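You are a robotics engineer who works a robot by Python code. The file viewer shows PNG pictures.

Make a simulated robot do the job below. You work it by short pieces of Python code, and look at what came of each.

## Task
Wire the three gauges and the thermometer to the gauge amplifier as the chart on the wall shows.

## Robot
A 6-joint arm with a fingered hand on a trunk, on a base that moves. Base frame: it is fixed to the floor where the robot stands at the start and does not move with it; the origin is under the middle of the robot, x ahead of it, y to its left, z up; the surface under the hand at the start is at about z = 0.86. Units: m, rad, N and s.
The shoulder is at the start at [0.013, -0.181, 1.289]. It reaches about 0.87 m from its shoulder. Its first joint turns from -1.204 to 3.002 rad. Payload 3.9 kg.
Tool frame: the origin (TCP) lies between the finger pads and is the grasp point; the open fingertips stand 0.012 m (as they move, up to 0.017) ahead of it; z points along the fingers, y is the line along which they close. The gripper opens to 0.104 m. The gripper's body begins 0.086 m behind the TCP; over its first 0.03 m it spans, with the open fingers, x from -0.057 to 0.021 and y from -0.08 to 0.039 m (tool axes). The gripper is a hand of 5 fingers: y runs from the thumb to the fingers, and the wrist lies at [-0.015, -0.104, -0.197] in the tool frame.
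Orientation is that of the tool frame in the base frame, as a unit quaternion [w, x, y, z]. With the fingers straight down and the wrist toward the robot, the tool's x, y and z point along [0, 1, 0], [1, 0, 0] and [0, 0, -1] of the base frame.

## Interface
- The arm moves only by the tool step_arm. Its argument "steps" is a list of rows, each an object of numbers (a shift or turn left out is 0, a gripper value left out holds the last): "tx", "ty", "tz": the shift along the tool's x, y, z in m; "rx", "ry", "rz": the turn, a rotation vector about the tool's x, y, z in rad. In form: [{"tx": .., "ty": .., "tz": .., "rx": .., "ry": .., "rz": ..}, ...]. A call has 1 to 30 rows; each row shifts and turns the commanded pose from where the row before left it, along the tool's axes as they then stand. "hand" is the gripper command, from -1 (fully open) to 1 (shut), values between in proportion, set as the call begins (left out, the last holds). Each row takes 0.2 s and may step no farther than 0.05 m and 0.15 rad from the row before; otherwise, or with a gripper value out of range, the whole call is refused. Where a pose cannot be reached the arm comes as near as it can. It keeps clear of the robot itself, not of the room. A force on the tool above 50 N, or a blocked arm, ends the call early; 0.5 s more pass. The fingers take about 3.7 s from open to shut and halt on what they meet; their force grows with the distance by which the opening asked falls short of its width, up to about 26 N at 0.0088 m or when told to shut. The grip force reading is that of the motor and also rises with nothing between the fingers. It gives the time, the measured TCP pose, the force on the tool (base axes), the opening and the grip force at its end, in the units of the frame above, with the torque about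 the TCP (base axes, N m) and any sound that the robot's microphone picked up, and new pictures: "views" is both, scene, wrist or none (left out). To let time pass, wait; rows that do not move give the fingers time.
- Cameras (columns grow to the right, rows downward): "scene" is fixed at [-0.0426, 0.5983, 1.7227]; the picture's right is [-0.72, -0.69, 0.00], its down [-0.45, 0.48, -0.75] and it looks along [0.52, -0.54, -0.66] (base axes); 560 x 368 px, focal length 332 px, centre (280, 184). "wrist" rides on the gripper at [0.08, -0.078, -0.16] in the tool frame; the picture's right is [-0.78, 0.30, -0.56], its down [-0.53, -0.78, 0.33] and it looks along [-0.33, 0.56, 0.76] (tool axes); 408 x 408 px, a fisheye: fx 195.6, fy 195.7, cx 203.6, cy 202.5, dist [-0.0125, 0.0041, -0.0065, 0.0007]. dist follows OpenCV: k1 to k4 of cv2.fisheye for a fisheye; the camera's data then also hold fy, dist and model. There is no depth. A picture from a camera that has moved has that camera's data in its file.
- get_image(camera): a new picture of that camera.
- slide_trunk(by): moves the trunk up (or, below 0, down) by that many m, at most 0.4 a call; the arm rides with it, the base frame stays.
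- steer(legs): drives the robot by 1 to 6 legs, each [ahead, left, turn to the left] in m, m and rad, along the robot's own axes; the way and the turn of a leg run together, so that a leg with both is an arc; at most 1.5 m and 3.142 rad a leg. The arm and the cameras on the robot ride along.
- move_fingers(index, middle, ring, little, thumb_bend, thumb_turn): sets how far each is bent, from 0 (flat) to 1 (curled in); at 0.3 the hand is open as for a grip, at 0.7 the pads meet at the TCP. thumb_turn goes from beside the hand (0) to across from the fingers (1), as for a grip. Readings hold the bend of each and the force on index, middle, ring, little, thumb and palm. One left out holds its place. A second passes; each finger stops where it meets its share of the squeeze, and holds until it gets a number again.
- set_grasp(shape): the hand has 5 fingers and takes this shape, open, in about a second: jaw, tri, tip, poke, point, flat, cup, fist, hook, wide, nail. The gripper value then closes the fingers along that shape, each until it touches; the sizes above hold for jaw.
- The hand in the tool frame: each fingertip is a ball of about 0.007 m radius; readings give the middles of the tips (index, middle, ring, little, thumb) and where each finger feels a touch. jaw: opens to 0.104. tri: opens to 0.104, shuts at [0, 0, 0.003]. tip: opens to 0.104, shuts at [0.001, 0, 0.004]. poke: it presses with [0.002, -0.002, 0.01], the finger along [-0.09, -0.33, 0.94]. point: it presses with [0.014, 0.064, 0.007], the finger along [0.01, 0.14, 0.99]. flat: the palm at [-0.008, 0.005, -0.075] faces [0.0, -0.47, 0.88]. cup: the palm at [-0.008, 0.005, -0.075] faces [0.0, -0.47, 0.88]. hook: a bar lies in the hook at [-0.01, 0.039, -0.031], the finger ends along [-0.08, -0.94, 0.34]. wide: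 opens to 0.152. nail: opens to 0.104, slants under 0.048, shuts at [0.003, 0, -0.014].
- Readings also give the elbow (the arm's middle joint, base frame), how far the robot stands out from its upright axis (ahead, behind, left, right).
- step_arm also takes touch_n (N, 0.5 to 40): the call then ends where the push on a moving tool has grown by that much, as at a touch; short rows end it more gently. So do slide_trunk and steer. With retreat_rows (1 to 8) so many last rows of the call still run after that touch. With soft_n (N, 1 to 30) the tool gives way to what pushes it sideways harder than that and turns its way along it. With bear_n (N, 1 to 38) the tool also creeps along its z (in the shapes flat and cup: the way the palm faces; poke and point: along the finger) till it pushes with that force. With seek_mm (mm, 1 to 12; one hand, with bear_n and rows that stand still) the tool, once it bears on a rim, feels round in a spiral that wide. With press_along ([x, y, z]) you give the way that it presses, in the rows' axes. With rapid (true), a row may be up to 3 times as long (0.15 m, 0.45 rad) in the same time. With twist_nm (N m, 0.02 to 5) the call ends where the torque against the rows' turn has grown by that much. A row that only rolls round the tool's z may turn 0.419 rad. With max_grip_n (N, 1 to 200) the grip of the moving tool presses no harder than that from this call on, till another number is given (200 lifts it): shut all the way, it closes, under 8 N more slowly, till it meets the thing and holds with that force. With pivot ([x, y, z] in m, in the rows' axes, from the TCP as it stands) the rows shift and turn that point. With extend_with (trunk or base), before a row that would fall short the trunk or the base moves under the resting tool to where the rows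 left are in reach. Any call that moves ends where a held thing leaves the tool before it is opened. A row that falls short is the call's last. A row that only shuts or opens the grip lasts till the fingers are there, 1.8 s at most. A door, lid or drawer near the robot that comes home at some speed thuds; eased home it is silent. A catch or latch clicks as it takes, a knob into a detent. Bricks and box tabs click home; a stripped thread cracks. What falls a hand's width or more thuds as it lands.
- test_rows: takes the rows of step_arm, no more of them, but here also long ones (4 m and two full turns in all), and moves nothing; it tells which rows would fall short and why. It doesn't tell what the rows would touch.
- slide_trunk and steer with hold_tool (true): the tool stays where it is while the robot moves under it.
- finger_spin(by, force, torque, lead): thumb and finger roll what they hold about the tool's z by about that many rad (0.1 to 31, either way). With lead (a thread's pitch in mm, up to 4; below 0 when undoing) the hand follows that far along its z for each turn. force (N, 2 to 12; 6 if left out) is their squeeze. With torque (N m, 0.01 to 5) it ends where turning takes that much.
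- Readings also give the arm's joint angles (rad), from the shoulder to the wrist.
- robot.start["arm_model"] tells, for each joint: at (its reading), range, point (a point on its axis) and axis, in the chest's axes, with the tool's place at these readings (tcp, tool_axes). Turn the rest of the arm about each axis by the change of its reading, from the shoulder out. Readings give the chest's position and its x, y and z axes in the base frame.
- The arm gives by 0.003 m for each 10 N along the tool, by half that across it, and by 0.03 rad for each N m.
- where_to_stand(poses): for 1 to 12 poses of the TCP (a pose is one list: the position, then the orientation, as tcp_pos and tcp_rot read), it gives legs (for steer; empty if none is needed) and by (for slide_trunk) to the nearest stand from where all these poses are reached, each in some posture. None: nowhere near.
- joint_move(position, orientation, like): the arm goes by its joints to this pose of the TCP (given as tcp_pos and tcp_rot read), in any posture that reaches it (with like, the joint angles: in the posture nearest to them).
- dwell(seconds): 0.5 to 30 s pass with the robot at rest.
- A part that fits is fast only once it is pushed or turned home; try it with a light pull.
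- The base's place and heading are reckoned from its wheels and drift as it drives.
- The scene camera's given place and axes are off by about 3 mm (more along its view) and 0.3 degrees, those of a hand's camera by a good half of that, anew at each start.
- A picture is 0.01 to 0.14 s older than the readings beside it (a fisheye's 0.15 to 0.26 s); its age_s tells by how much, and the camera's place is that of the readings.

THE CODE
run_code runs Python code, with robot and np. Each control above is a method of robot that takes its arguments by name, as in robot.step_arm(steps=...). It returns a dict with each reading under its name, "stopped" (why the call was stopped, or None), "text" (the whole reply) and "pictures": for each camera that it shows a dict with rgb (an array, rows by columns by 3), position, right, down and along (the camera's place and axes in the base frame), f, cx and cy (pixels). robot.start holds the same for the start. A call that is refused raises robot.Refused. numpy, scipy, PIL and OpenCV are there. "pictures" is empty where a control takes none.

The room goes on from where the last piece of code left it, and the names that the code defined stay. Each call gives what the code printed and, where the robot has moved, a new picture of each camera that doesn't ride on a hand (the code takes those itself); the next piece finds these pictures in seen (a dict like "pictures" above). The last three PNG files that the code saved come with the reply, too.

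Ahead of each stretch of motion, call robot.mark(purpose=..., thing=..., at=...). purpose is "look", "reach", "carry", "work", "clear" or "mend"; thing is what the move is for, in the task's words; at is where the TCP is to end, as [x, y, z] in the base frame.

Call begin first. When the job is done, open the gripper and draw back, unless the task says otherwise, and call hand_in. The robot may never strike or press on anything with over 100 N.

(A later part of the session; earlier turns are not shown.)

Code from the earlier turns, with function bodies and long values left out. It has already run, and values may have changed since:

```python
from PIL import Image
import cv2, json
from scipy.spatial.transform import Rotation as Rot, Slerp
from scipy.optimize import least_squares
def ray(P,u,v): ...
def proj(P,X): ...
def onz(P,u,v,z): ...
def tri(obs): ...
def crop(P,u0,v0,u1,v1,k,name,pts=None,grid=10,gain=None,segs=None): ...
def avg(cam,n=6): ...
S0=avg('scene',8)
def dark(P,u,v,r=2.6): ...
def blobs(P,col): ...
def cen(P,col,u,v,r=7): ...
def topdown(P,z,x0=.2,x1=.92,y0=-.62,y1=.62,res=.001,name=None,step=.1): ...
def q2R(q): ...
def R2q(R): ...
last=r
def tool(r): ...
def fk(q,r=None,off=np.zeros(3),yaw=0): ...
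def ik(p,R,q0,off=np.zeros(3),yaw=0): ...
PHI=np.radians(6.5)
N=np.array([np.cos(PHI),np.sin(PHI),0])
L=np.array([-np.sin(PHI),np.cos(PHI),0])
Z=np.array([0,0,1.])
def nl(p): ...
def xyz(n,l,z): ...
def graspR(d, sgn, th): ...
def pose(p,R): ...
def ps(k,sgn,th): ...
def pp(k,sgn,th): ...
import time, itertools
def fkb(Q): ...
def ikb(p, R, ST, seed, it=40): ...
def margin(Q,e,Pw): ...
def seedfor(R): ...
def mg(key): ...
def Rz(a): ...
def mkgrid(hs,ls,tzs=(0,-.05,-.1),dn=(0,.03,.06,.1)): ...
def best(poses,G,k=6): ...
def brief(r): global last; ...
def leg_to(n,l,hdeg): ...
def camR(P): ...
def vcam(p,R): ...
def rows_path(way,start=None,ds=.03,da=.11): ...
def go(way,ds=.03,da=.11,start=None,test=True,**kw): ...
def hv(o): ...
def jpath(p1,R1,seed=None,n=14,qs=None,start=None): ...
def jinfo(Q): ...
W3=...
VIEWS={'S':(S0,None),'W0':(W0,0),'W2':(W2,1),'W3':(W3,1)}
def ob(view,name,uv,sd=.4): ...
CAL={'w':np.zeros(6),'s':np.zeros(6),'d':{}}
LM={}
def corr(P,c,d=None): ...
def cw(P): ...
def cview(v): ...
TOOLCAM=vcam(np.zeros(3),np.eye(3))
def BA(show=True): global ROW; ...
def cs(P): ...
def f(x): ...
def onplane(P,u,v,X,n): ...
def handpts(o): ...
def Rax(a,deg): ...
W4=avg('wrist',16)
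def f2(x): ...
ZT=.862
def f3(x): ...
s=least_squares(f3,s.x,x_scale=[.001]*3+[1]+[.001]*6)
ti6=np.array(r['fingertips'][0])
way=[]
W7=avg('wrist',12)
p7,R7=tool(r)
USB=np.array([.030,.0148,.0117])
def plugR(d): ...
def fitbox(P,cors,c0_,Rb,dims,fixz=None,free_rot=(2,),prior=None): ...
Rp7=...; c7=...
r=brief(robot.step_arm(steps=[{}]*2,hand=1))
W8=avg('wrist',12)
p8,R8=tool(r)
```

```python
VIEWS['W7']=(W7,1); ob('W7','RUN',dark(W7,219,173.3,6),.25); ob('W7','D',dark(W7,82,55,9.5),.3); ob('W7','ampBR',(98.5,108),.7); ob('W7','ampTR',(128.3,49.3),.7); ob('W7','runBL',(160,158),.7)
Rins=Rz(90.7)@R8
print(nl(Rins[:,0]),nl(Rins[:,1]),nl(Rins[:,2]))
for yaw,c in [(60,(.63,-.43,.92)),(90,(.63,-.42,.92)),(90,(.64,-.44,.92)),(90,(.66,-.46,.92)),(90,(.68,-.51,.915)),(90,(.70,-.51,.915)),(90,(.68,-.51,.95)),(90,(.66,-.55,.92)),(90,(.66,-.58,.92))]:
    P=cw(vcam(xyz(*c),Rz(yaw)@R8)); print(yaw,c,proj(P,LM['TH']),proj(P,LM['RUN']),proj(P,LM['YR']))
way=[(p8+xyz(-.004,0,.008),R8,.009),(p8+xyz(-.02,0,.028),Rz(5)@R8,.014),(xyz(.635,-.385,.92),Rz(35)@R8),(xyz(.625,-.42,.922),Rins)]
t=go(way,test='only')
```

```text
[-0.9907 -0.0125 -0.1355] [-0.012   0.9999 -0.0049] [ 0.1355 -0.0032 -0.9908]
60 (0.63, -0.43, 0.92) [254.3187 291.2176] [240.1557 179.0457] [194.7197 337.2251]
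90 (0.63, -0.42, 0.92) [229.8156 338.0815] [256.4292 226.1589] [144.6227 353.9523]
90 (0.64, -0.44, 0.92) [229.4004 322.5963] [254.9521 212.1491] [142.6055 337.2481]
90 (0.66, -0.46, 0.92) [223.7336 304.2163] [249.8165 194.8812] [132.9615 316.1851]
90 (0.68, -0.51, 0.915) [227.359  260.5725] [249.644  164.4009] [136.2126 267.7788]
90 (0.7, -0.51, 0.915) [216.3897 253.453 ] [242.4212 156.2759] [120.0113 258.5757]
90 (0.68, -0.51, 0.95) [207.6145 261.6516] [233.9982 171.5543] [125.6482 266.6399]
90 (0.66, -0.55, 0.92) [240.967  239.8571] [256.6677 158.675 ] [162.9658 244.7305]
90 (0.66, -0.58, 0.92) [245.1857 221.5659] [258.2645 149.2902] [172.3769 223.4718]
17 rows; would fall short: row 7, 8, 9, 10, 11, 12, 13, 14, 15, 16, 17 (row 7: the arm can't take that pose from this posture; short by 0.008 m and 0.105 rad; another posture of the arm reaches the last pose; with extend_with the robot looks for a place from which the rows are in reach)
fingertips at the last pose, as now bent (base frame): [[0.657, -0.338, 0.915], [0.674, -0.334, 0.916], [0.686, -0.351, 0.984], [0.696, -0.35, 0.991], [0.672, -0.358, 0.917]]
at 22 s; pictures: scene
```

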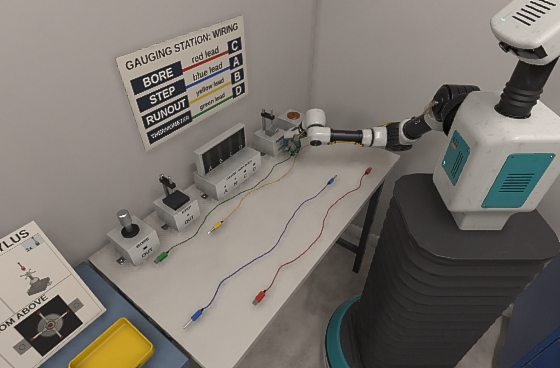

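```python
def margin(Q,e,Pw):
    m=np.min([ (Q[:,1]+.4)*2,(Q[:,3]-.35)*.7,2.0-np.abs(Q[:,5]),(np.abs(Q[:,5])-.1),3.0-np.abs(Q[:,6]),2.86-np.abs(Q[:,4]),2.5-Q[:,3],(Pw[:,2,2]-.96)*6,np.abs(jinfo(Q))*12],0)
    return np.where(e<.002,m,-1)
def mkgrid(hs,ls,tzs=(0,-.05,-.1),dn=(0,.03,.06,.1)):
    G=[]
    for h in np.radians(hs):
        nmax=.30-.03-(.085*(np.cos(h)+abs(np.sin(h)))+.075)
        for d in dn:
            for l in ls:
                if np.hypot(.34-(nmax-d),max(.39-l,0))<.315 or np.hypot(.34-(nmax-d),max(l+.575,0))<.315: continue
                for tz in tzs: G.append([nmax-d,l,h,tz])
    return np.array(G)
def seedfor(R):
    y=R[:,1]; a=np.arctan2(y@L,y@N)
    return [.5,.4,0,1.3,.5*a,-1.,-a]
Ri=graspR(N,-1,8); Rp_=graspR(-L,-1,8)
G2=mkgrid([-10,0,10,20,30,40],np.arange(-.5,-.1,.04),tzs=(0,-.06,-.12,-.18))
print('TH only'); best([(xyz(.715,-.51,.915),Ri),(xyz(.64,-.43,.92),Ri)],G2)
print('all'); best([(xyz(.715,-.51,.915),Ri),(xyz(.64,-.43,.92),Ri),(xyz(.65,-.555,.875),Rp_),(xyz(.64,-.45,.92),Rz(45)@Rp_),(xyz(.715,-.34,.915),Ri),(xyz(.65,-.34,.915),Ri)],G2,10)
```

```text
TH only
[ 0.0452 -0.42    0.6981  0.    ] [0.73 0.69]
[ 0.0452 -0.38    0.6981  0.    ] [0.7  0.66]
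[ 0.0452 -0.42    0.6981 -0.06  ] [0.69 0.61]
[ 0.0152 -0.42    0.6981  0.    ] [0.6 0.7]
[ 0.0789 -0.3     0.5236  0.    ] [0.6  0.68]
[ 0.0152 -0.38    0.6981 -0.06  ] [0.6  0.61]
    [ 0.25  0.97  0.    1.41  1.44 -1.27 -1.09] elbow [ 0.401 -0.712  1.114] wrist [ 0.702 -0.615  1.112]
    [ 0.09  0.9   0.    1.81  1.25 -1.22 -0.75] elbow [ 0.372 -0.718  1.086] wrist [ 0.627 -0.535  1.117]
all
[ 0.0152 -0.38    0.6981  0.    ] [0.57 0.82 0.71 0.58 0.57 0.54]
[ 0.0152 -0.42    0.6981  0.    ] [0.6  0.7  0.51 0.54 0.53 0.48]
[ 0.0489 -0.3     0.5236  0.    ] [0.5  0.69 0.7  0.56 0.47 0.47]
[ 0.0789 -0.3     0.5236  0.    ] [0.6  0.68 0.58 0.45 0.47 0.44]
[ 0.0452 -0.38    0.6981  0.    ] [0.7  0.66 0.51 0.43 0.57 0.5 ]
[ 0.0452 -0.42    0.6981  0.    ] [0.73 0.69 0.55 0.5  0.55 0.41]
[ 0.0189 -0.34    0.5236  0.    ] [0.41 0.53 0.43 0.47 0.46 0.45]
[ 0.0489 -0.34    0.5236  0.    ] [0.5  0.59 0.47 0.5  0.47 0.41]
[-0.0248 -0.38    0.6981 -0.06  ] [0.41 0.61 0.56 0.62 0.42 0.37]
[ 0.0861 -0.22    0.3491  0.    ] [0.36 0.54 0.66 0.56 0.37 0.39]
    [ 0.39  0.97  0.    1.17  1.44 -1.36 -1.27] elbow [ 0.389 -0.655  1.124] wrist [ 0.702 -0.615  1.112]
    [ 0.1   1.    0.    1.68  1.39 -1.18 -0.88] elbow [ 0.353 -0.693  1.112] wrist [ 0.627 -0.535  1.117]
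    [-0.25  0.95  0.    1.79  0.29 -1.16  1.01] elbow [ 0.296 -0.729  1.094] wrist [ 0.545 -0.542  1.072]
    [-0.14  1.    0.    1.92  0.71 -1.    0.23] elbow [ 0.32  -0.721  1.106] wrist [ 0.557 -0.515  1.117]
    [ 0.64  0.57  0.    1.17  0.98 -1.43 -1.1 ] elbow [ 0.399 -0.526  1.081] wrist [ 0.702 -0.445  1.112]
    [ 0.38  0.64  0.    1.57  1.04 -1.41 -0.88] elbow [ 0.359 -0.581  1.05 ] wrist [ 0.637 -0.445  1.112]
at 22 s; pictures: none, as the robot has not moved
```

```python
print('room corner',nl(onplane(cs(S0),311,60,xyz(.89,0,0),N)),nl(onplane(cs(S0),309,110,xyz(.89,0,0),N)))
x,y,h=last['robot x, y, heading']; print(nl(np.array([x,y,0])),np.degrees(h-PHI))
PS=[(xyz(.72,-.51,.912),Ri),(xyz(.65,-.47,.92),Ri),(xyz(.63,-.46,.92),Rz(30)@Rp_),(xyz(.65,-.555,.875),Rp_),(xyz(.65,-.555,.92),Rp_),(xyz(.64,-.45,.92),Rz(45)@Rp_),(xyz(.715,-.34,.915),Ri),(xyz(.65,-.34,.915),Ri),(xyz(.68,-.51,.96),Ri),(xyz(.66,-.53,.96),Rz(45)@Rp_)]
ST=np.array([[.06,-.29,np.radians(29),0],[.06,-.28,np.radians(34),0],[.05,-.30,np.radians(37),0],[.07,-.26,np.radians(30),0],[.08,-.24,np.radians(25),0],[.085,-.22,np.radians(20),0]])
res=[ikb(p,R,ST,seedfor(R)) for p,R in PS]
print(np.array([margin(*x) for x in res]).T.round(2)); print(np.array([x[2][:,2]@L for x in res]).T.round(2))
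```

```text
room corner [ 0.89   -0.7935  1.0882] [ 0.89   -0.8048  0.8072]
[ 0.012  -0.1969  0.    ] 37.5604544455603
[[ 0.49  0.75  0.47  0.67  0.27  0.53  0.46  0.46  0.63 -1.  ]
 [ 0.58  0.3  -1.   -1.   -1.   -1.    0.55  0.67  0.27 -1.  ]
 [ 0.59  0.14 -1.   -1.   -1.   -1.    0.59  0.72  0.01 -1.  ]
 [ 0.54  0.53 -1.    0.16 -1.   -1.    0.49  0.59  0.49 -1.  ]
 [ 0.44  0.72  0.36  0.64 -1.    0.47  0.43  0.49  0.57 -1.  ]
 [ 0.36  0.53  0.5   0.65  0.61  0.57  0.37  0.39  0.39  0.17]]
[[-0.6  -0.67 -0.68 -0.68 -0.72 -0.68 -0.5  -0.55 -0.67 -0.71]
 [-0.62 -0.68 -0.69 -0.7  -0.69 -0.68 -0.52 -0.59 -0.68 -0.67]
 [-0.63 -0.68 -0.7  -0.69 -0.7  -0.69 -0.54 -0.6  -0.67 -0.69]
 [-0.6  -0.67 -0.69 -0.7  -0.69 -0.69 -0.51 -0.57 -0.67 -0.67]
 [-0.57 -0.64 -0.68 -0.66 -0.69 -0.67 -0.48 -0.53 -0.63 -0.68]
 [-0.53 -0.6  -0.63 -0.62 -0.65 -0.63 -0.45 -0.5  -0.59 -0.69]]
at 22 s; pictures: none, as the robot has not moved
```

```python
ST=np.array([[.085,-.26,np.radians(19),0],[.09,-.28,np.radians(17),0],[.085,-.30,np.radians(20),0]])
res=[ikb(p,R,ST,seedfor(R)) for p,R in PS+[(xyz(.645,-.385,.915),Rz(10)@R8)]]
print(np.array([margin(*x) for x in res]).T.round(2)); print(np.array([x[2][:,2]@L for x in res]).T.round(2))
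robot.mark(purpose='carry',thing='green lead, plug to the thermometer',at=xyz(.718,-.51,.914).tolist())
way=[(p8+xyz(-.004,0,.008),R8,.009),(p8+xyz(-.017,-.006,.026),Rz(3)@R8,.012),(xyz(.648,-.385,.915),Rz(8)@R8)]
t=go(way,test='only')
if 'every row' in t['text']:
    r=go(way,test=False)
    time.sleep(.4); W9=avg('wrist',12); r9=r; print(r['fingertips'])
    crop(W9,160,190,240,280,12,'b.png',gain=(0,200),grid=5)
```

```text
[[0.36 0.46 0.37 0.4  0.53 0.44 0.36 0.33 0.36 0.63 0.09]
 [0.35 0.4  0.21 0.26 0.34 0.28 0.35 0.29 0.32 0.62 0.1 ]
 [0.38 0.45 0.22 0.28 0.36 0.3  0.37 0.31 0.38 0.58 0.1 ]]
[[-0.55 -0.61 -0.6  -0.61 -0.63 -0.61 -0.46 -0.49 -0.61 -0.69 -0.43]
 [-0.56 -0.6  -0.57 -0.59 -0.61 -0.58 -0.46 -0.48 -0.61 -0.68 -0.41]
 [-0.58 -0.63 -0.59 -0.61 -0.63 -0.6  -0.47 -0.5  -0.64 -0.7  -0.43]]
4 rows; every row is in reach
fingertips at the last pose, as now bent (base frame): [[0.695, -0.296, 0.908], [0.701, -0.312, 0.909], [0.685, -0.326, 0.977], [0.688, -0.336, 0.984], [0.676, -0.313, 0.91]]
t 24.5 stop None nl [ 0.6501 -0.3858  0.9129] F(nlz) [0.8 0.3 0. ] T [ 0.01 -0.02  0.  ] open 0.0056 ff 25.8 [11.1, 14.8, 0.1, 0.1, 26.0, 0.1] idx [0.011, 0.0105, 0.0035] th [-0.0024, -0.0116, 0.0028] q [-0.325, 1.15, 0.0, 1.883, 0.45, -1.063, 0.983]
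    touch : [[0.0103, 0.006, 0.0027], [-0.0062, 0.0078, 0.005], None, None, [-0.0022, -0.0079, 0.0034]]
    joints allow a turn about the tool's z of : [1.571, -0.175]
[[0.011, 0.0105, 0.0035], [-0.0046, 0.012, 0.0045], [-0.0262, -0.004, -0.0656], [-0.0372, -0.0061, -0.0699], [-0.0024, -0.0116, 0.0028]]
at 25 s; pictures: scene, b.png
```

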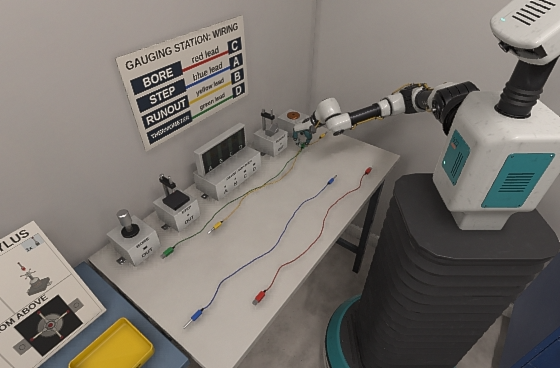

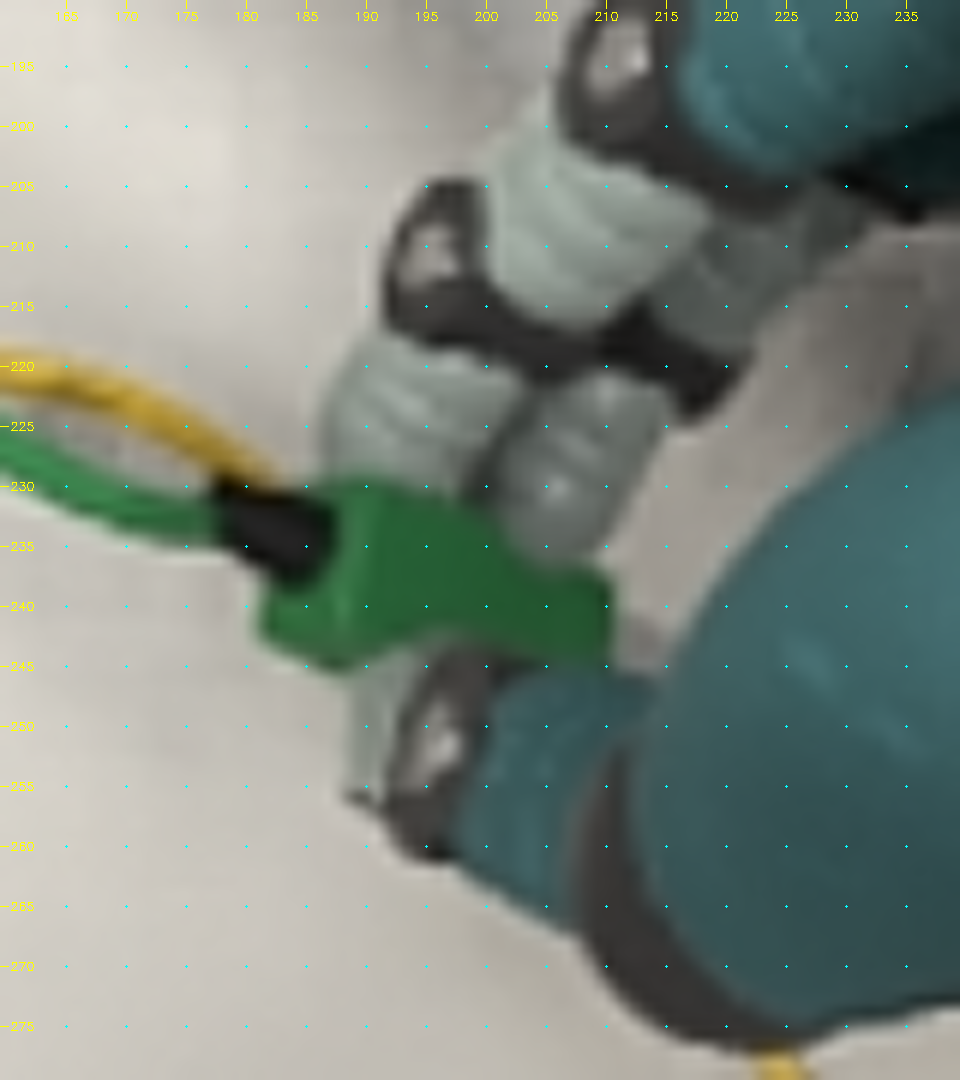

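```python
lg=leg_to(.08,-.255,22); print(lg)
r=brief(robot.steer(legs=[lg],hold_tool=True)); print(r['fingertips'])
x,y,h=last['robot x, y, heading']; print(nl(np.array([x,y,0])),np.degrees(h-PHI))
time.sleep(.4); W10=avg('wrist',12); r10=r
crop(W10,160,190,240,280,12,'b.png',gain=(0,200),grid=5); crop(W10,0,0,408,408,3,'a.png',grid=20)
t=go([(xyz(.64,-.44,.918),Rins)],test='only')
```

```text
[0.030280316130089614, -0.08444826447552331, -0.2715811631816161]
t 27.6 stop None nl [ 0.6488 -0.3909  0.9138] F(nlz) [-0.2 -0.1 -0.5] T [0.   0.02 0.03] open 0.0056 ff 25.5 [11.1, 14.9, 0.1, 0.0, 25.9, 0.0] idx [0.011, 0.0105, 0.0035] th [-0.0024, -0.0116, 0.0028] q [0.213, 0.192, 0.0, 1.88, -0.079, -1.478, 0.197]
    touch : [[0.01, 0.0063, 0.0032], [-0.0059, 0.008, 0.0038], None, None, [-0.0012, -0.0083, 0.0024]]
[[0.011, 0.0105, 0.0035], [-0.0046, 0.012, 0.0045], [-0.0262, -0.004, -0.0656], [-0.0372, -0.0061, -0.0699], [-0.0024, -0.0116, 0.0028]]
[ 0.0801 -0.2541  0.    ] 21.11656572530568
14 rows; every row is in reach
fingertips at the last pose, as now bent (base frame): [[0.674, -0.356, 0.912], [0.689, -0.352, 0.914], [0.701, -0.366, 0.986], [0.712, -0.367, 0.992], [0.689, -0.376, 0.915]]
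at 28 s; pictures: scene, b.png, a.png
```

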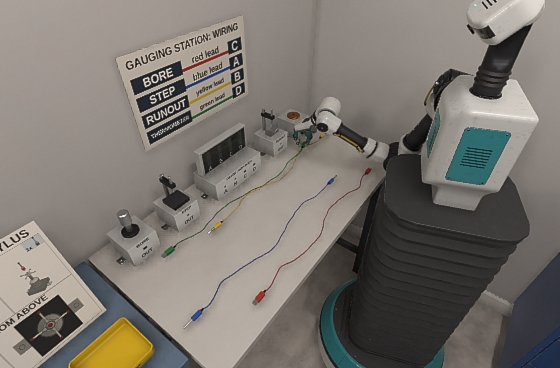

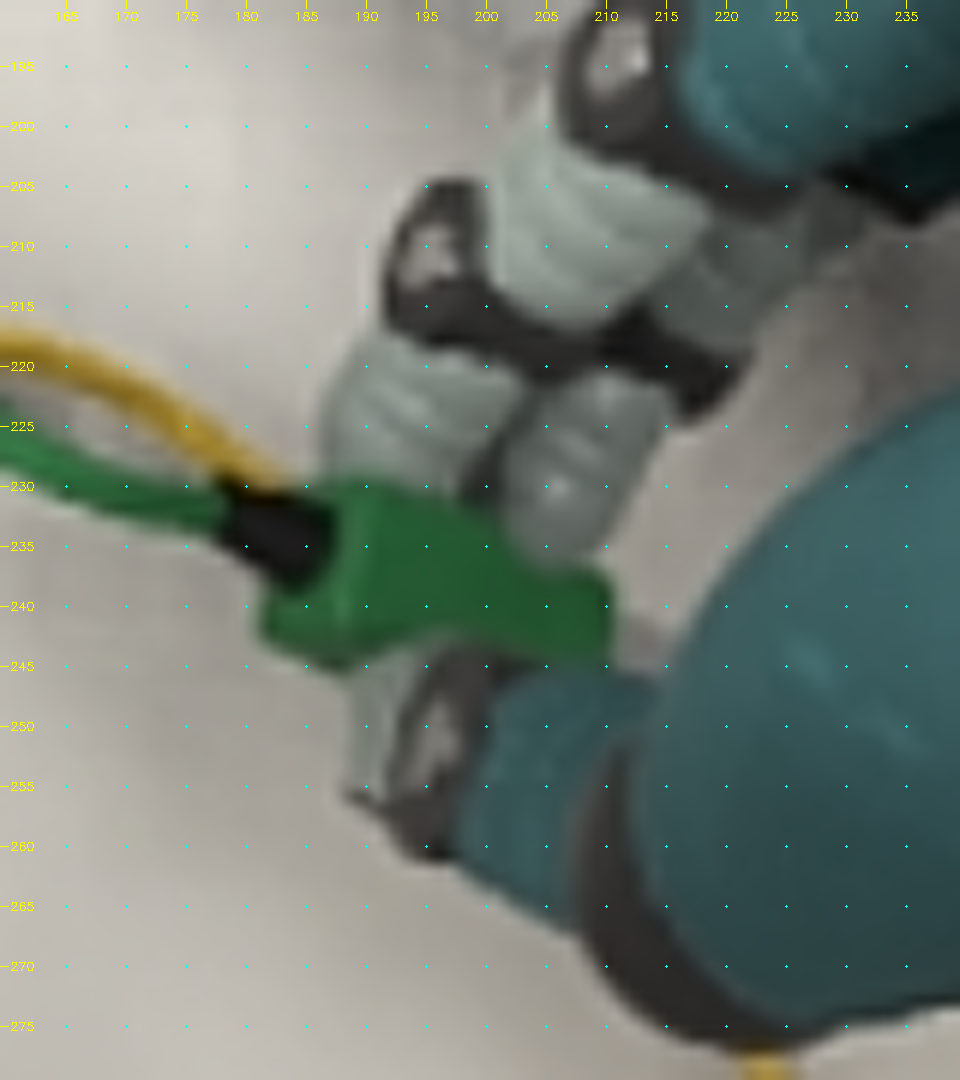

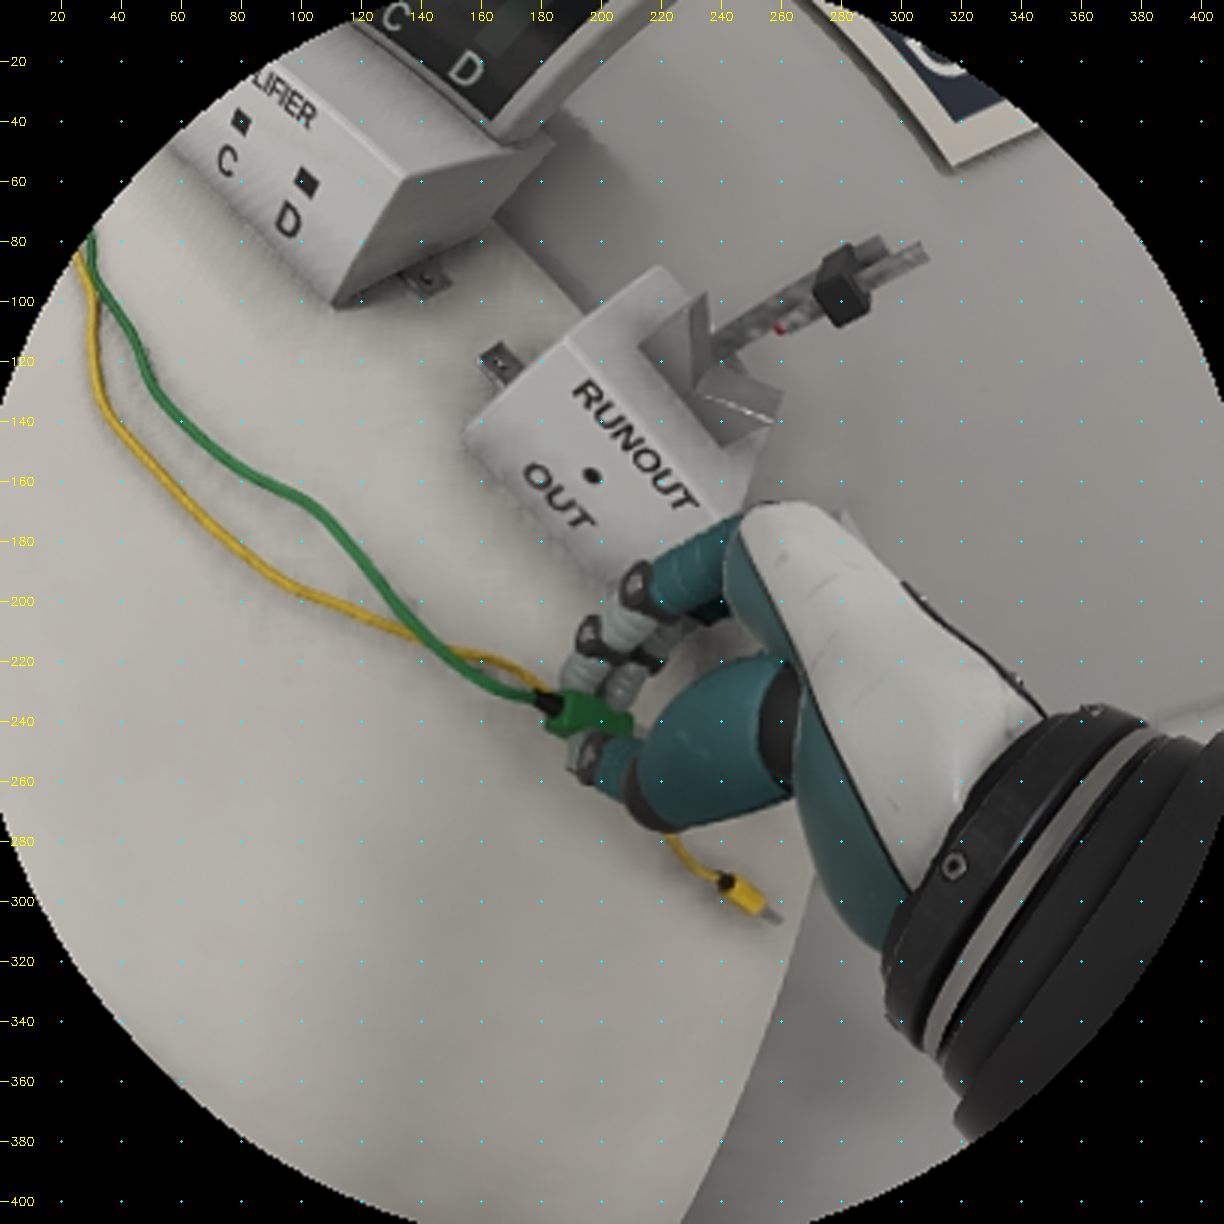

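```python
from scipy.ndimage import gaussian_filter
def rays(P,U,V):
    x=(U-P['cx'])/P['f']; y=(V-P['cy'])/P.get('fy',P['f'])
    if P.get('model')=='fisheye':
        td=np.hypot(x,y); k=P['dist']; th=td.copy()
        for _ in range(12): th=td/(1+k[0]*th**2+k[1]*th**4+k[2]*th**6+k[3]*th**8)
        s=np.sin(th)/np.maximum(td,1e-12); d=np.stack([x*s,y*s,np.cos(th)],-1)
    else: d=np.stack([x,y,np.ones_like(x)],-1)
    return d@camR(P).T
def hitbox(o,d,lo,hi):
    t0=(lo-o)/d; t1=(hi-o)/d; tn=np.minimum(t0,t1); tf=np.maximum(t0,t1); a=tn.max(-1)
    return np.where(a<tf.min(-1),a,np.inf),tn.argmax(-1)
def hitcyl(o,d,x0,x1,rad):
    a=d[...,1]**2+d[...,2]**2; b=o[1]*d[...,1]+o[2]*d[...,2]; c=o[1]**2+o[2]**2-rad**2; D=b*b-a*c; s=np.sqrt(np.maximum(D,0))
    t0=(x0-o[0])/d[...,0]; t1=(x1-o[0])/d[...,0]; tn=np.maximum((-b-s)/a,np.minimum(t0,t1)); tf=np.minimum((-b+s)/a,np.maximum(t0,t1))
    return np.where((D>0)&(tn<tf),tn,np.inf)
def render(o,d,c,Rp,D,kind):
    o=Rp.T@(o-c); d=d@Rp; h=np.array(D[:3])/2
    t,fa=hitbox(o,d,-h,h); lab=np.where(np.isfinite(t),1+fa,0)
    t2=hitcyl(o,d,-h[0]-D[3],-h[0],D[4]/2); lab=np.where(t2<t,4,lab); t=np.minimum(t,t2)
    if kind=='usb':
        t2,fa=hitbox(o,d,np.array([h[0],-D[6]/2,-D[7]/2]),np.array([h[0]+D[5],D[6]/2,D[7]/2])); lab=np.where(t2<t,np.where(fa==2,6,5),lab)
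    else:
        t2=hitcyl(o,d,h[0],h[0]+D[5],D[6]/2); lab=np.where(t2<t,5,lab)
    return lab
class View:
    def __init__(s,P,c,Rp,D,kind,occ=(),ss=5,grow=3,sig=.55):
        s.P=P; s.kind=kind; s.ss=ss; s.sig=sig
        uv=proj(P,[c+Rp@np.array([a,b,e]) for a in (-D[0]/2-D[3],D[0]/2+D[5]) for b in (-.008,.008) for e in (-.007,.007)])
        s.u0,s.v0=np.maximum(np.floor(uv.min(0)).astype(int)-5,0); s.u1,s.v1=np.minimum(np.ceil(uv.max(0)).astype(int)+6,P['rgb'].shape[1::-1])
        U,V=np.meshgrid(s.u0+(np.arange((s.u1-s.u0)*ss)+.5)/ss-.5,s.v0+(np.arange((s.v1-s.v0)*ss)+.5)/ss-.5)
        s.d=rays(P,U,V); s.o=np.array(P['position']); s.im=P['rgb'][s.v0:s.v1,s.u0:s.u1].astype(float)
        om=np.zeros(U.shape,np.uint8)
        for poly in occ: cv2.fillPoly(om,[np.round((np.array(poly,float)-[s.u0,s.v0]+.5)*ss).astype(np.int32)],1)
        s.occ=s.down(om.astype(float))>.3; s.grow=grow; s.setmask(c,Rp,D)
    def down(s,a): return a.reshape(a.shape[0]//s.ss,s.ss,a.shape[1]//s.ss,s.ss).mean((1,3))
    def setmask(s,c,Rp,D):
        m=s.down((render(s.o,s.d,c,Rp,D,s.kind)>0).astype(float))>.3
        s.m=(cv2.dilate(m.astype(np.uint8),cv2.getStructuringElement(cv2.MORPH_ELLIPSE,(2*s.grow+1,)*2))>0)&~s.occ
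        yy,xx=np.nonzero(s.m); cs_=[(a,b) for a in np.arange(xx.min(),xx.max()+6,7) for b in np.arange(yy.min(),yy.max()+6,7)]
        B=np.stack([np.exp(-((xx-a)**2+(yy-b)**2)/(2*4.5**2)) for a,b in cs_],1); B=B[:,B.max(0)>.5]; s.B=B/B.sum(1,keepdims=True)
        s.xy=np.stack([(xx-xx.mean())/15,(yy-yy.mean())/15],1)
    def res(s,c,Rp,D):
        lab=render(s.o,s.d,c,Rp,D,s.kind)
        w=[s.down(cv2.GaussianBlur((lab==k).astype(np.float32),(0,0),s.sig*s.ss))[s.m] for k in range(7)]
        A=np.concatenate([w[0][:,None]*s.B,np.stack(w[1:],1),w[3][:,None]*s.xy,w[2][:,None]*s.xy],1); y=s.im[s.m]
        x=np.linalg.solve(A.T@A+1e-3*np.eye(A.shape[1]),A.T@y); e=A@x-y; lum=e.mean(1,keepdims=True)
        return np.concatenate([lum*.8,(e-lum)*1.3],1).ravel()/8
def outline(P,c,Rp,D,kind):
    segs=[]
    def box(lo,hi):
        V=[np.array([a,b,e]) for a in (lo[0],hi[0]) for b in (lo[1],hi[1]) for e in (lo[2],hi[2])]; uv=proj(P,[c+Rp@v for v in V])
        for i in range(8):
            for bit in (1,2,4):
                if not i&bit: segs.append((uv[i],uv[i|bit]))
    def cyl(x0,x1,rad):
        o=Rp.T@(P['position']-c); sd=np.cross([1,0,0],o); sd=sd/np.linalg.norm(sd)*rad
        for sg in (-1,1): segs.append(tuple(proj(P,[c+Rp@(np.array([x,0,0])+sg*sd) for x in (x0,x1)])))
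        uv=proj(P,[c+Rp@np.array([x1,rad*np.cos(a),rad*np.sin(a)]) for a in np.linspace(0,6.283,13)]); segs.extend(zip(uv[:-1],uv[1:]))
    h=np.array(D[:3])/2; box(-h,h); cyl(-h[0],-h[0]-D[3],D[4]/2)
    if kind=='usb': box([h[0],-D[6]/2,-D[7]/2],[h[0]+D[5],D[6]/2,D[7]/2])
    else: cyl(h[0],h[0]+D[5],D[6]/2)
    return segs
def gn(f,x0,h,it=10):
    x=np.array(x0,float); h=np.array(h,float)
    rho=lambda e:np.sum(np.sqrt(1+e**2))
    for _ in range(it):
        e=f(x); J=np.stack([(f(x+np.eye(len(x))[i]*h[i])-f(x-np.eye(len(x))[i]*h[i]))/2 for i in range(len(x))],1)
        w=1/np.sqrt(1+e**2); H=J.T@(J*w[:,None]); dx=-np.linalg.solve(H+1e-2*np.eye(len(x)),J.T@(w*e))
        cand=[(rho(f(x+a*dx*h)),a) for a in (.5,1,1.8)]; b,a=min(cand)
        if b>=rho(e): break
        x=x+a*dx*h
        if np.abs(a*dx).max()<.08: break
    return x,np.sqrt(np.diag(np.linalg.inv(H+1e-2*np.eye(len(x)))))*h,np.sqrt(np.mean(f(x)**2))
DU=np.array([.030,.015,.012,.010,.007,.013,.0115,.008])
cg=s.x[:3].copy(); Rg_=plugR(-L)
vs=[View(cw(W3),cg,Rg_,DU,'usb'),View(cw(W4),cg,Rg_,DU,'usb'),View(cw(W7),c7,Rp7,DU,'usb',occ=[[(183,252),(190,246),(199,248),(206,251),(212,251),(216,237),(230,225),(240,270),(183,270)]])]
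cc=[cg,cg,c7+xyz(-.0008,.0009,.0015)]; RR=[Rg_,Rg_,Rp7]
def ff(x): return np.concatenate([v.res(cc[i]+camR(v.P)[:,:2]@x[8+3*i:10+3*i],Rz(x[10+3*i])@RR[i],x[:8]) for i,v in enumerate(vs)])
t0=time.time(); x,sd,e=gn(ff,np.r_[DU,np.zeros(9)],[.0004]*8+[.0003,.0003,1]*3); print(x[:8]*1000,sd[:8]*1000,x[8:],e,time.time()-t0)
ims=[crop(v.P,v.u0-4,v.v0,v.u0+56,v.v0+60,9,None,grid=0,gain=(0,200),segs=outline(v.P,cc[i]+camR(v.P)[:,:2]@x[8+3*i:10+3*i],Rz(x[10+3*i])@RR[i],x[:8],'usb')) for i,v in enumerate(vs)]
Image.fromarray(np.concatenate(ims,1)).save('a.png'); xU=x
```

```text
[29.6709 13.4496 11.8082  8.7571  6.6794 12.2026 12.9702  8.0164] [0.1137 0.1766 0.1334 0.1446 0.1325 0.2438 0.4417 0.3027] [-0.0005  0.0009  1.3923  0.0002 -0.0012  1.3854  0.0001  0.0002 -0.041 ] 0.3101311812401696 8.49902057647705
at 28 s; pictures: a.png
```

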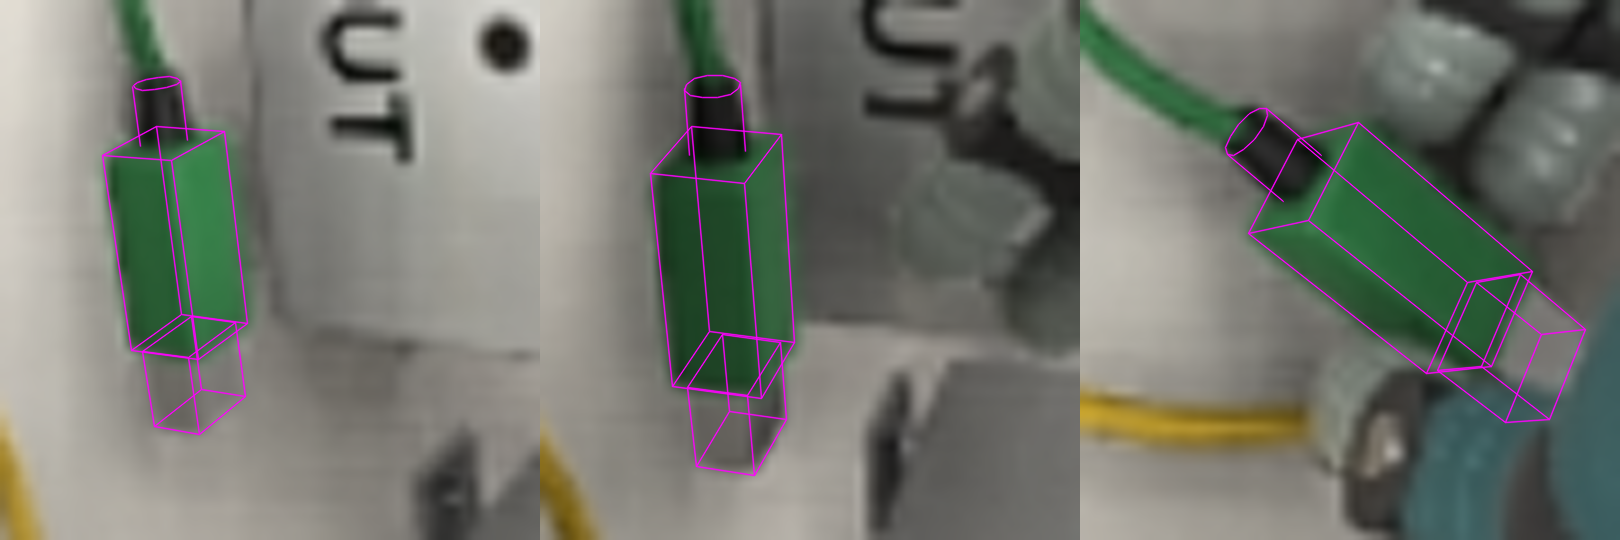

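```python
DU=np.array([.0297,.0136,.0118,.0088,.0067,.012,.012,.008])
def toolview(W):
    P=corr(TOOLCAM,CAL['w']); P['rgb']=W['rgb']; return P
def fitplug(P,c,Rp,D,kind,occ=(),sd=(.003,.003,.001,5,3,10),name='a.png',z=14):
    sd=np.array(sd,float); x=np.zeros(6)
    un=lambda x:(c+Rp@x[:3],Rp@Rot.from_rotvec(np.radians(x[3:])).as_matrix())
    for _ in range(2):
        v=View(P,*un(x),D,kind,occ); x,s_,e=gn(lambda x:np.r_[v.res(*un(x),D),np.repeat(x/sd/3,9)],x,[.0003]*3+[1.5,1,1])
    c1,R1=un(x); print('dx mm',(x[:3]*1000).round(1),'roll,pitch,yaw',x[3:].round(1),'sd',(s_*[1000,1000,1000,1,1,1]).round(1),'rms',round(e,2))
    u,w=proj(P,c1).astype(int); im=crop(P,max(u-36,0),max(w-30,0),u+36,w+30,z,name,grid=5,gain=(0,200),segs=outline(P,c1,R1,D,kind))
    return c1,R1
occ8=[[(186,258),(186,248),(189,244),(194,242.3),(199,243),(203,245),(210,245.5),(214,246),(217,236),(230,222),(240,270),(183,270)],[(200,231),(202,235),(206,238),(209,237),(213,230),(207,224)]]
occ10=[[(188,258),(188,247),(190,244.5),(195,242.5),(200,242.8),(204,244.3),(210,245.2),(214,246),(217,236),(230,222),(240,270),(183,270)],[(200,231),(202,234.8),(205,236.8),(208,235.5),(212,230),(207,224)]]
cb=R8.T@(xyz(.680,-.3645,.8685)-p8); Rb=R8.T@plugR(-L)
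c8t,R8t=fitplug(toolview(W8),cb,Rb,DU,'usb',occ8,sd=(.003,.003,.001,4,2,10),name='a.png'); print(c8t,R8t[:,0],nl(p8+R8@c8t))
c10t,R10t=fitplug(toolview(W10),c8t,R8t,DU,'usb',occ10,sd=(.003,.003,.001,6,5,10),name='b.png'); print(c10t,R10t[:,0])
print(nl(R8@R10t[:,0]),nl(R8@R10t[:,1]))
```

```text
dx mm [ 0.7 -0.8 -1.4] roll,pitch,yaw [-1.3 -0.4  1.3] sd [0.4 0.4 0.6 1.5 0.7 0.6] rms 0.4
[-0.0025 -0.0013  0.0088] [-0.9915  0.0224  0.128 ] [ 0.6792 -0.3652  0.8671]
dx mm [ 1.8  1.8 -2.2] roll,pitch,yaw [-1.3 -0.4  6.2] sd [0.3 0.2 0.4 1.2 0.7 0.5] rms 0.52
[-0.004   0.0005  0.0112] [-0.9837  0.1306  0.1236]
[ 0.1304 -0.9914  0.0101] [ 0.9905  0.1298 -0.0464]
at 28 s; pictures: a.png, b.png
```

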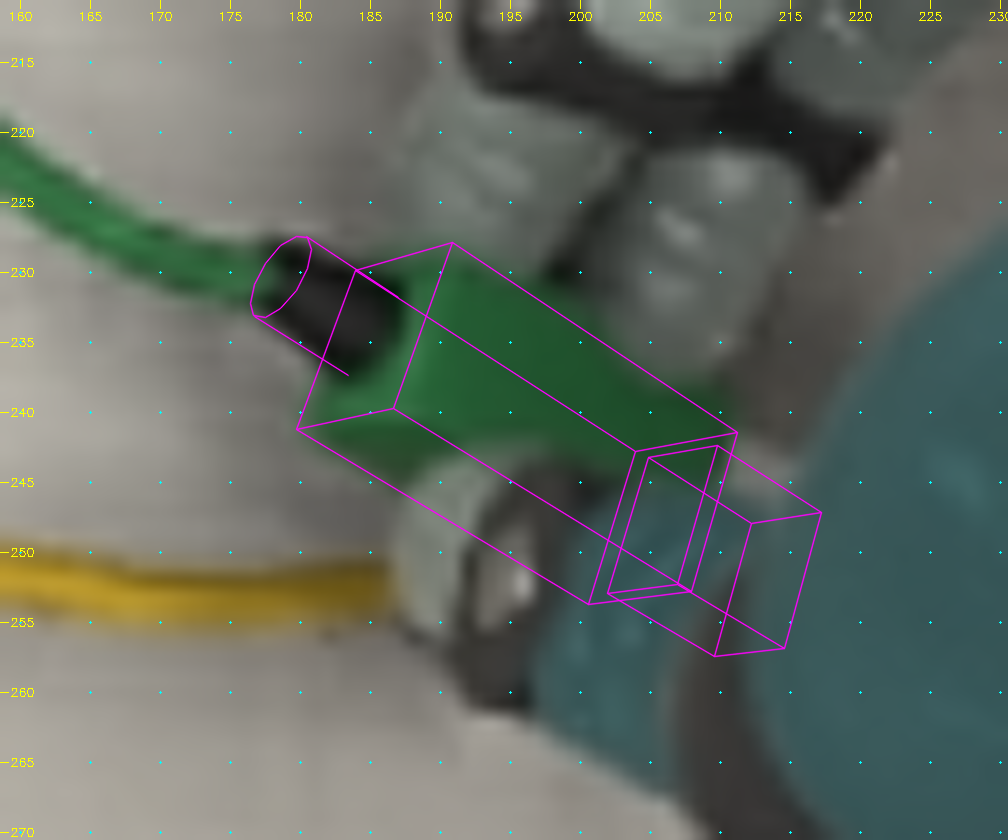

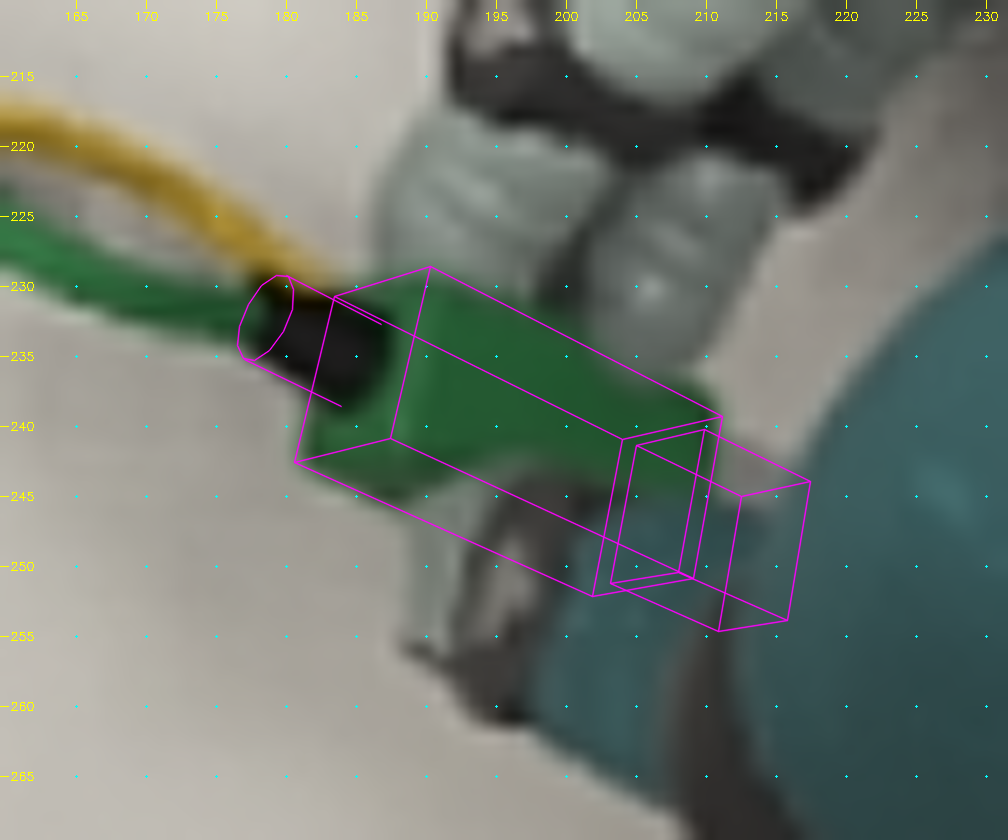

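```python
def slide_to(c,axis,val):
    o=toolview(W10)['position']; d=c-o; return o+d*(val-o[axis])/d[axis]
cP=slide_to(c10t,2,.009); RP=R10t@Rot.from_rotvec([np.radians(1.5),0,0]).as_matrix(); print(cP)
Rins=plugR(Rz(.8)@N)@RP.T
r=go([(xyz(.64,-.425,.918),Rz(-40)@Rins),(xyz(.657,-.455,.917),Rins)],da=.11)
time.sleep(.4); W11=avg('wrist',16); r11=r; print(r['fingertips'])
crop(W11,160,190,240,280,12,'b.png',gain=(0,200),grid=5); crop(W11,0,0,408,408,3,'a.png',grid=20,pts=proj(cw(W11),[LM[k] for k in ['TH','RUN','D','C','B','A']]))
```

```text
[-0.0029 -0.0005  0.009 ]
13 rows; every row is in reach
fingertips at the last pose, as now bent (base frame): [[0.694, -0.367, 0.912], [0.709, -0.365, 0.913], [0.72, -0.382, 0.985], [0.732, -0.385, 0.991], [0.706, -0.389, 0.914]]
t 30.7 stop None nl [ 0.6558 -0.4548  0.9162] F(nlz) [0.6 0.2 0. ] T [-0.01 -0.01 -0.04] open 0.0056 ff 26.0 [11.1, 14.9, 0.0, 0.0, 25.9, 0.0] idx [0.011, 0.0105, 0.0035] th [-0.0024, -0.0116, 0.0028] q [0.253, 0.815, 0.0, 1.648, 1.328, -1.405, -1.03]
    touch : [[0.0101, 0.0065, 0.0031], [-0.0051, 0.0086, 0.0042], None, None, [-0.0015, -0.0078, 0.0029]]
    joints allow a turn about the tool's z of : [3.142, -0.698]
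[[0.011, 0.0105, 0.0035], [-0.0046, 0.012, 0.0045], [-0.0262, -0.004, -0.0656], [-0.0372, -0.0061, -0.0699], [-0.0024, -0.0116, 0.0028]]
at 31 s; pictures: scene, b.png, a.png
```

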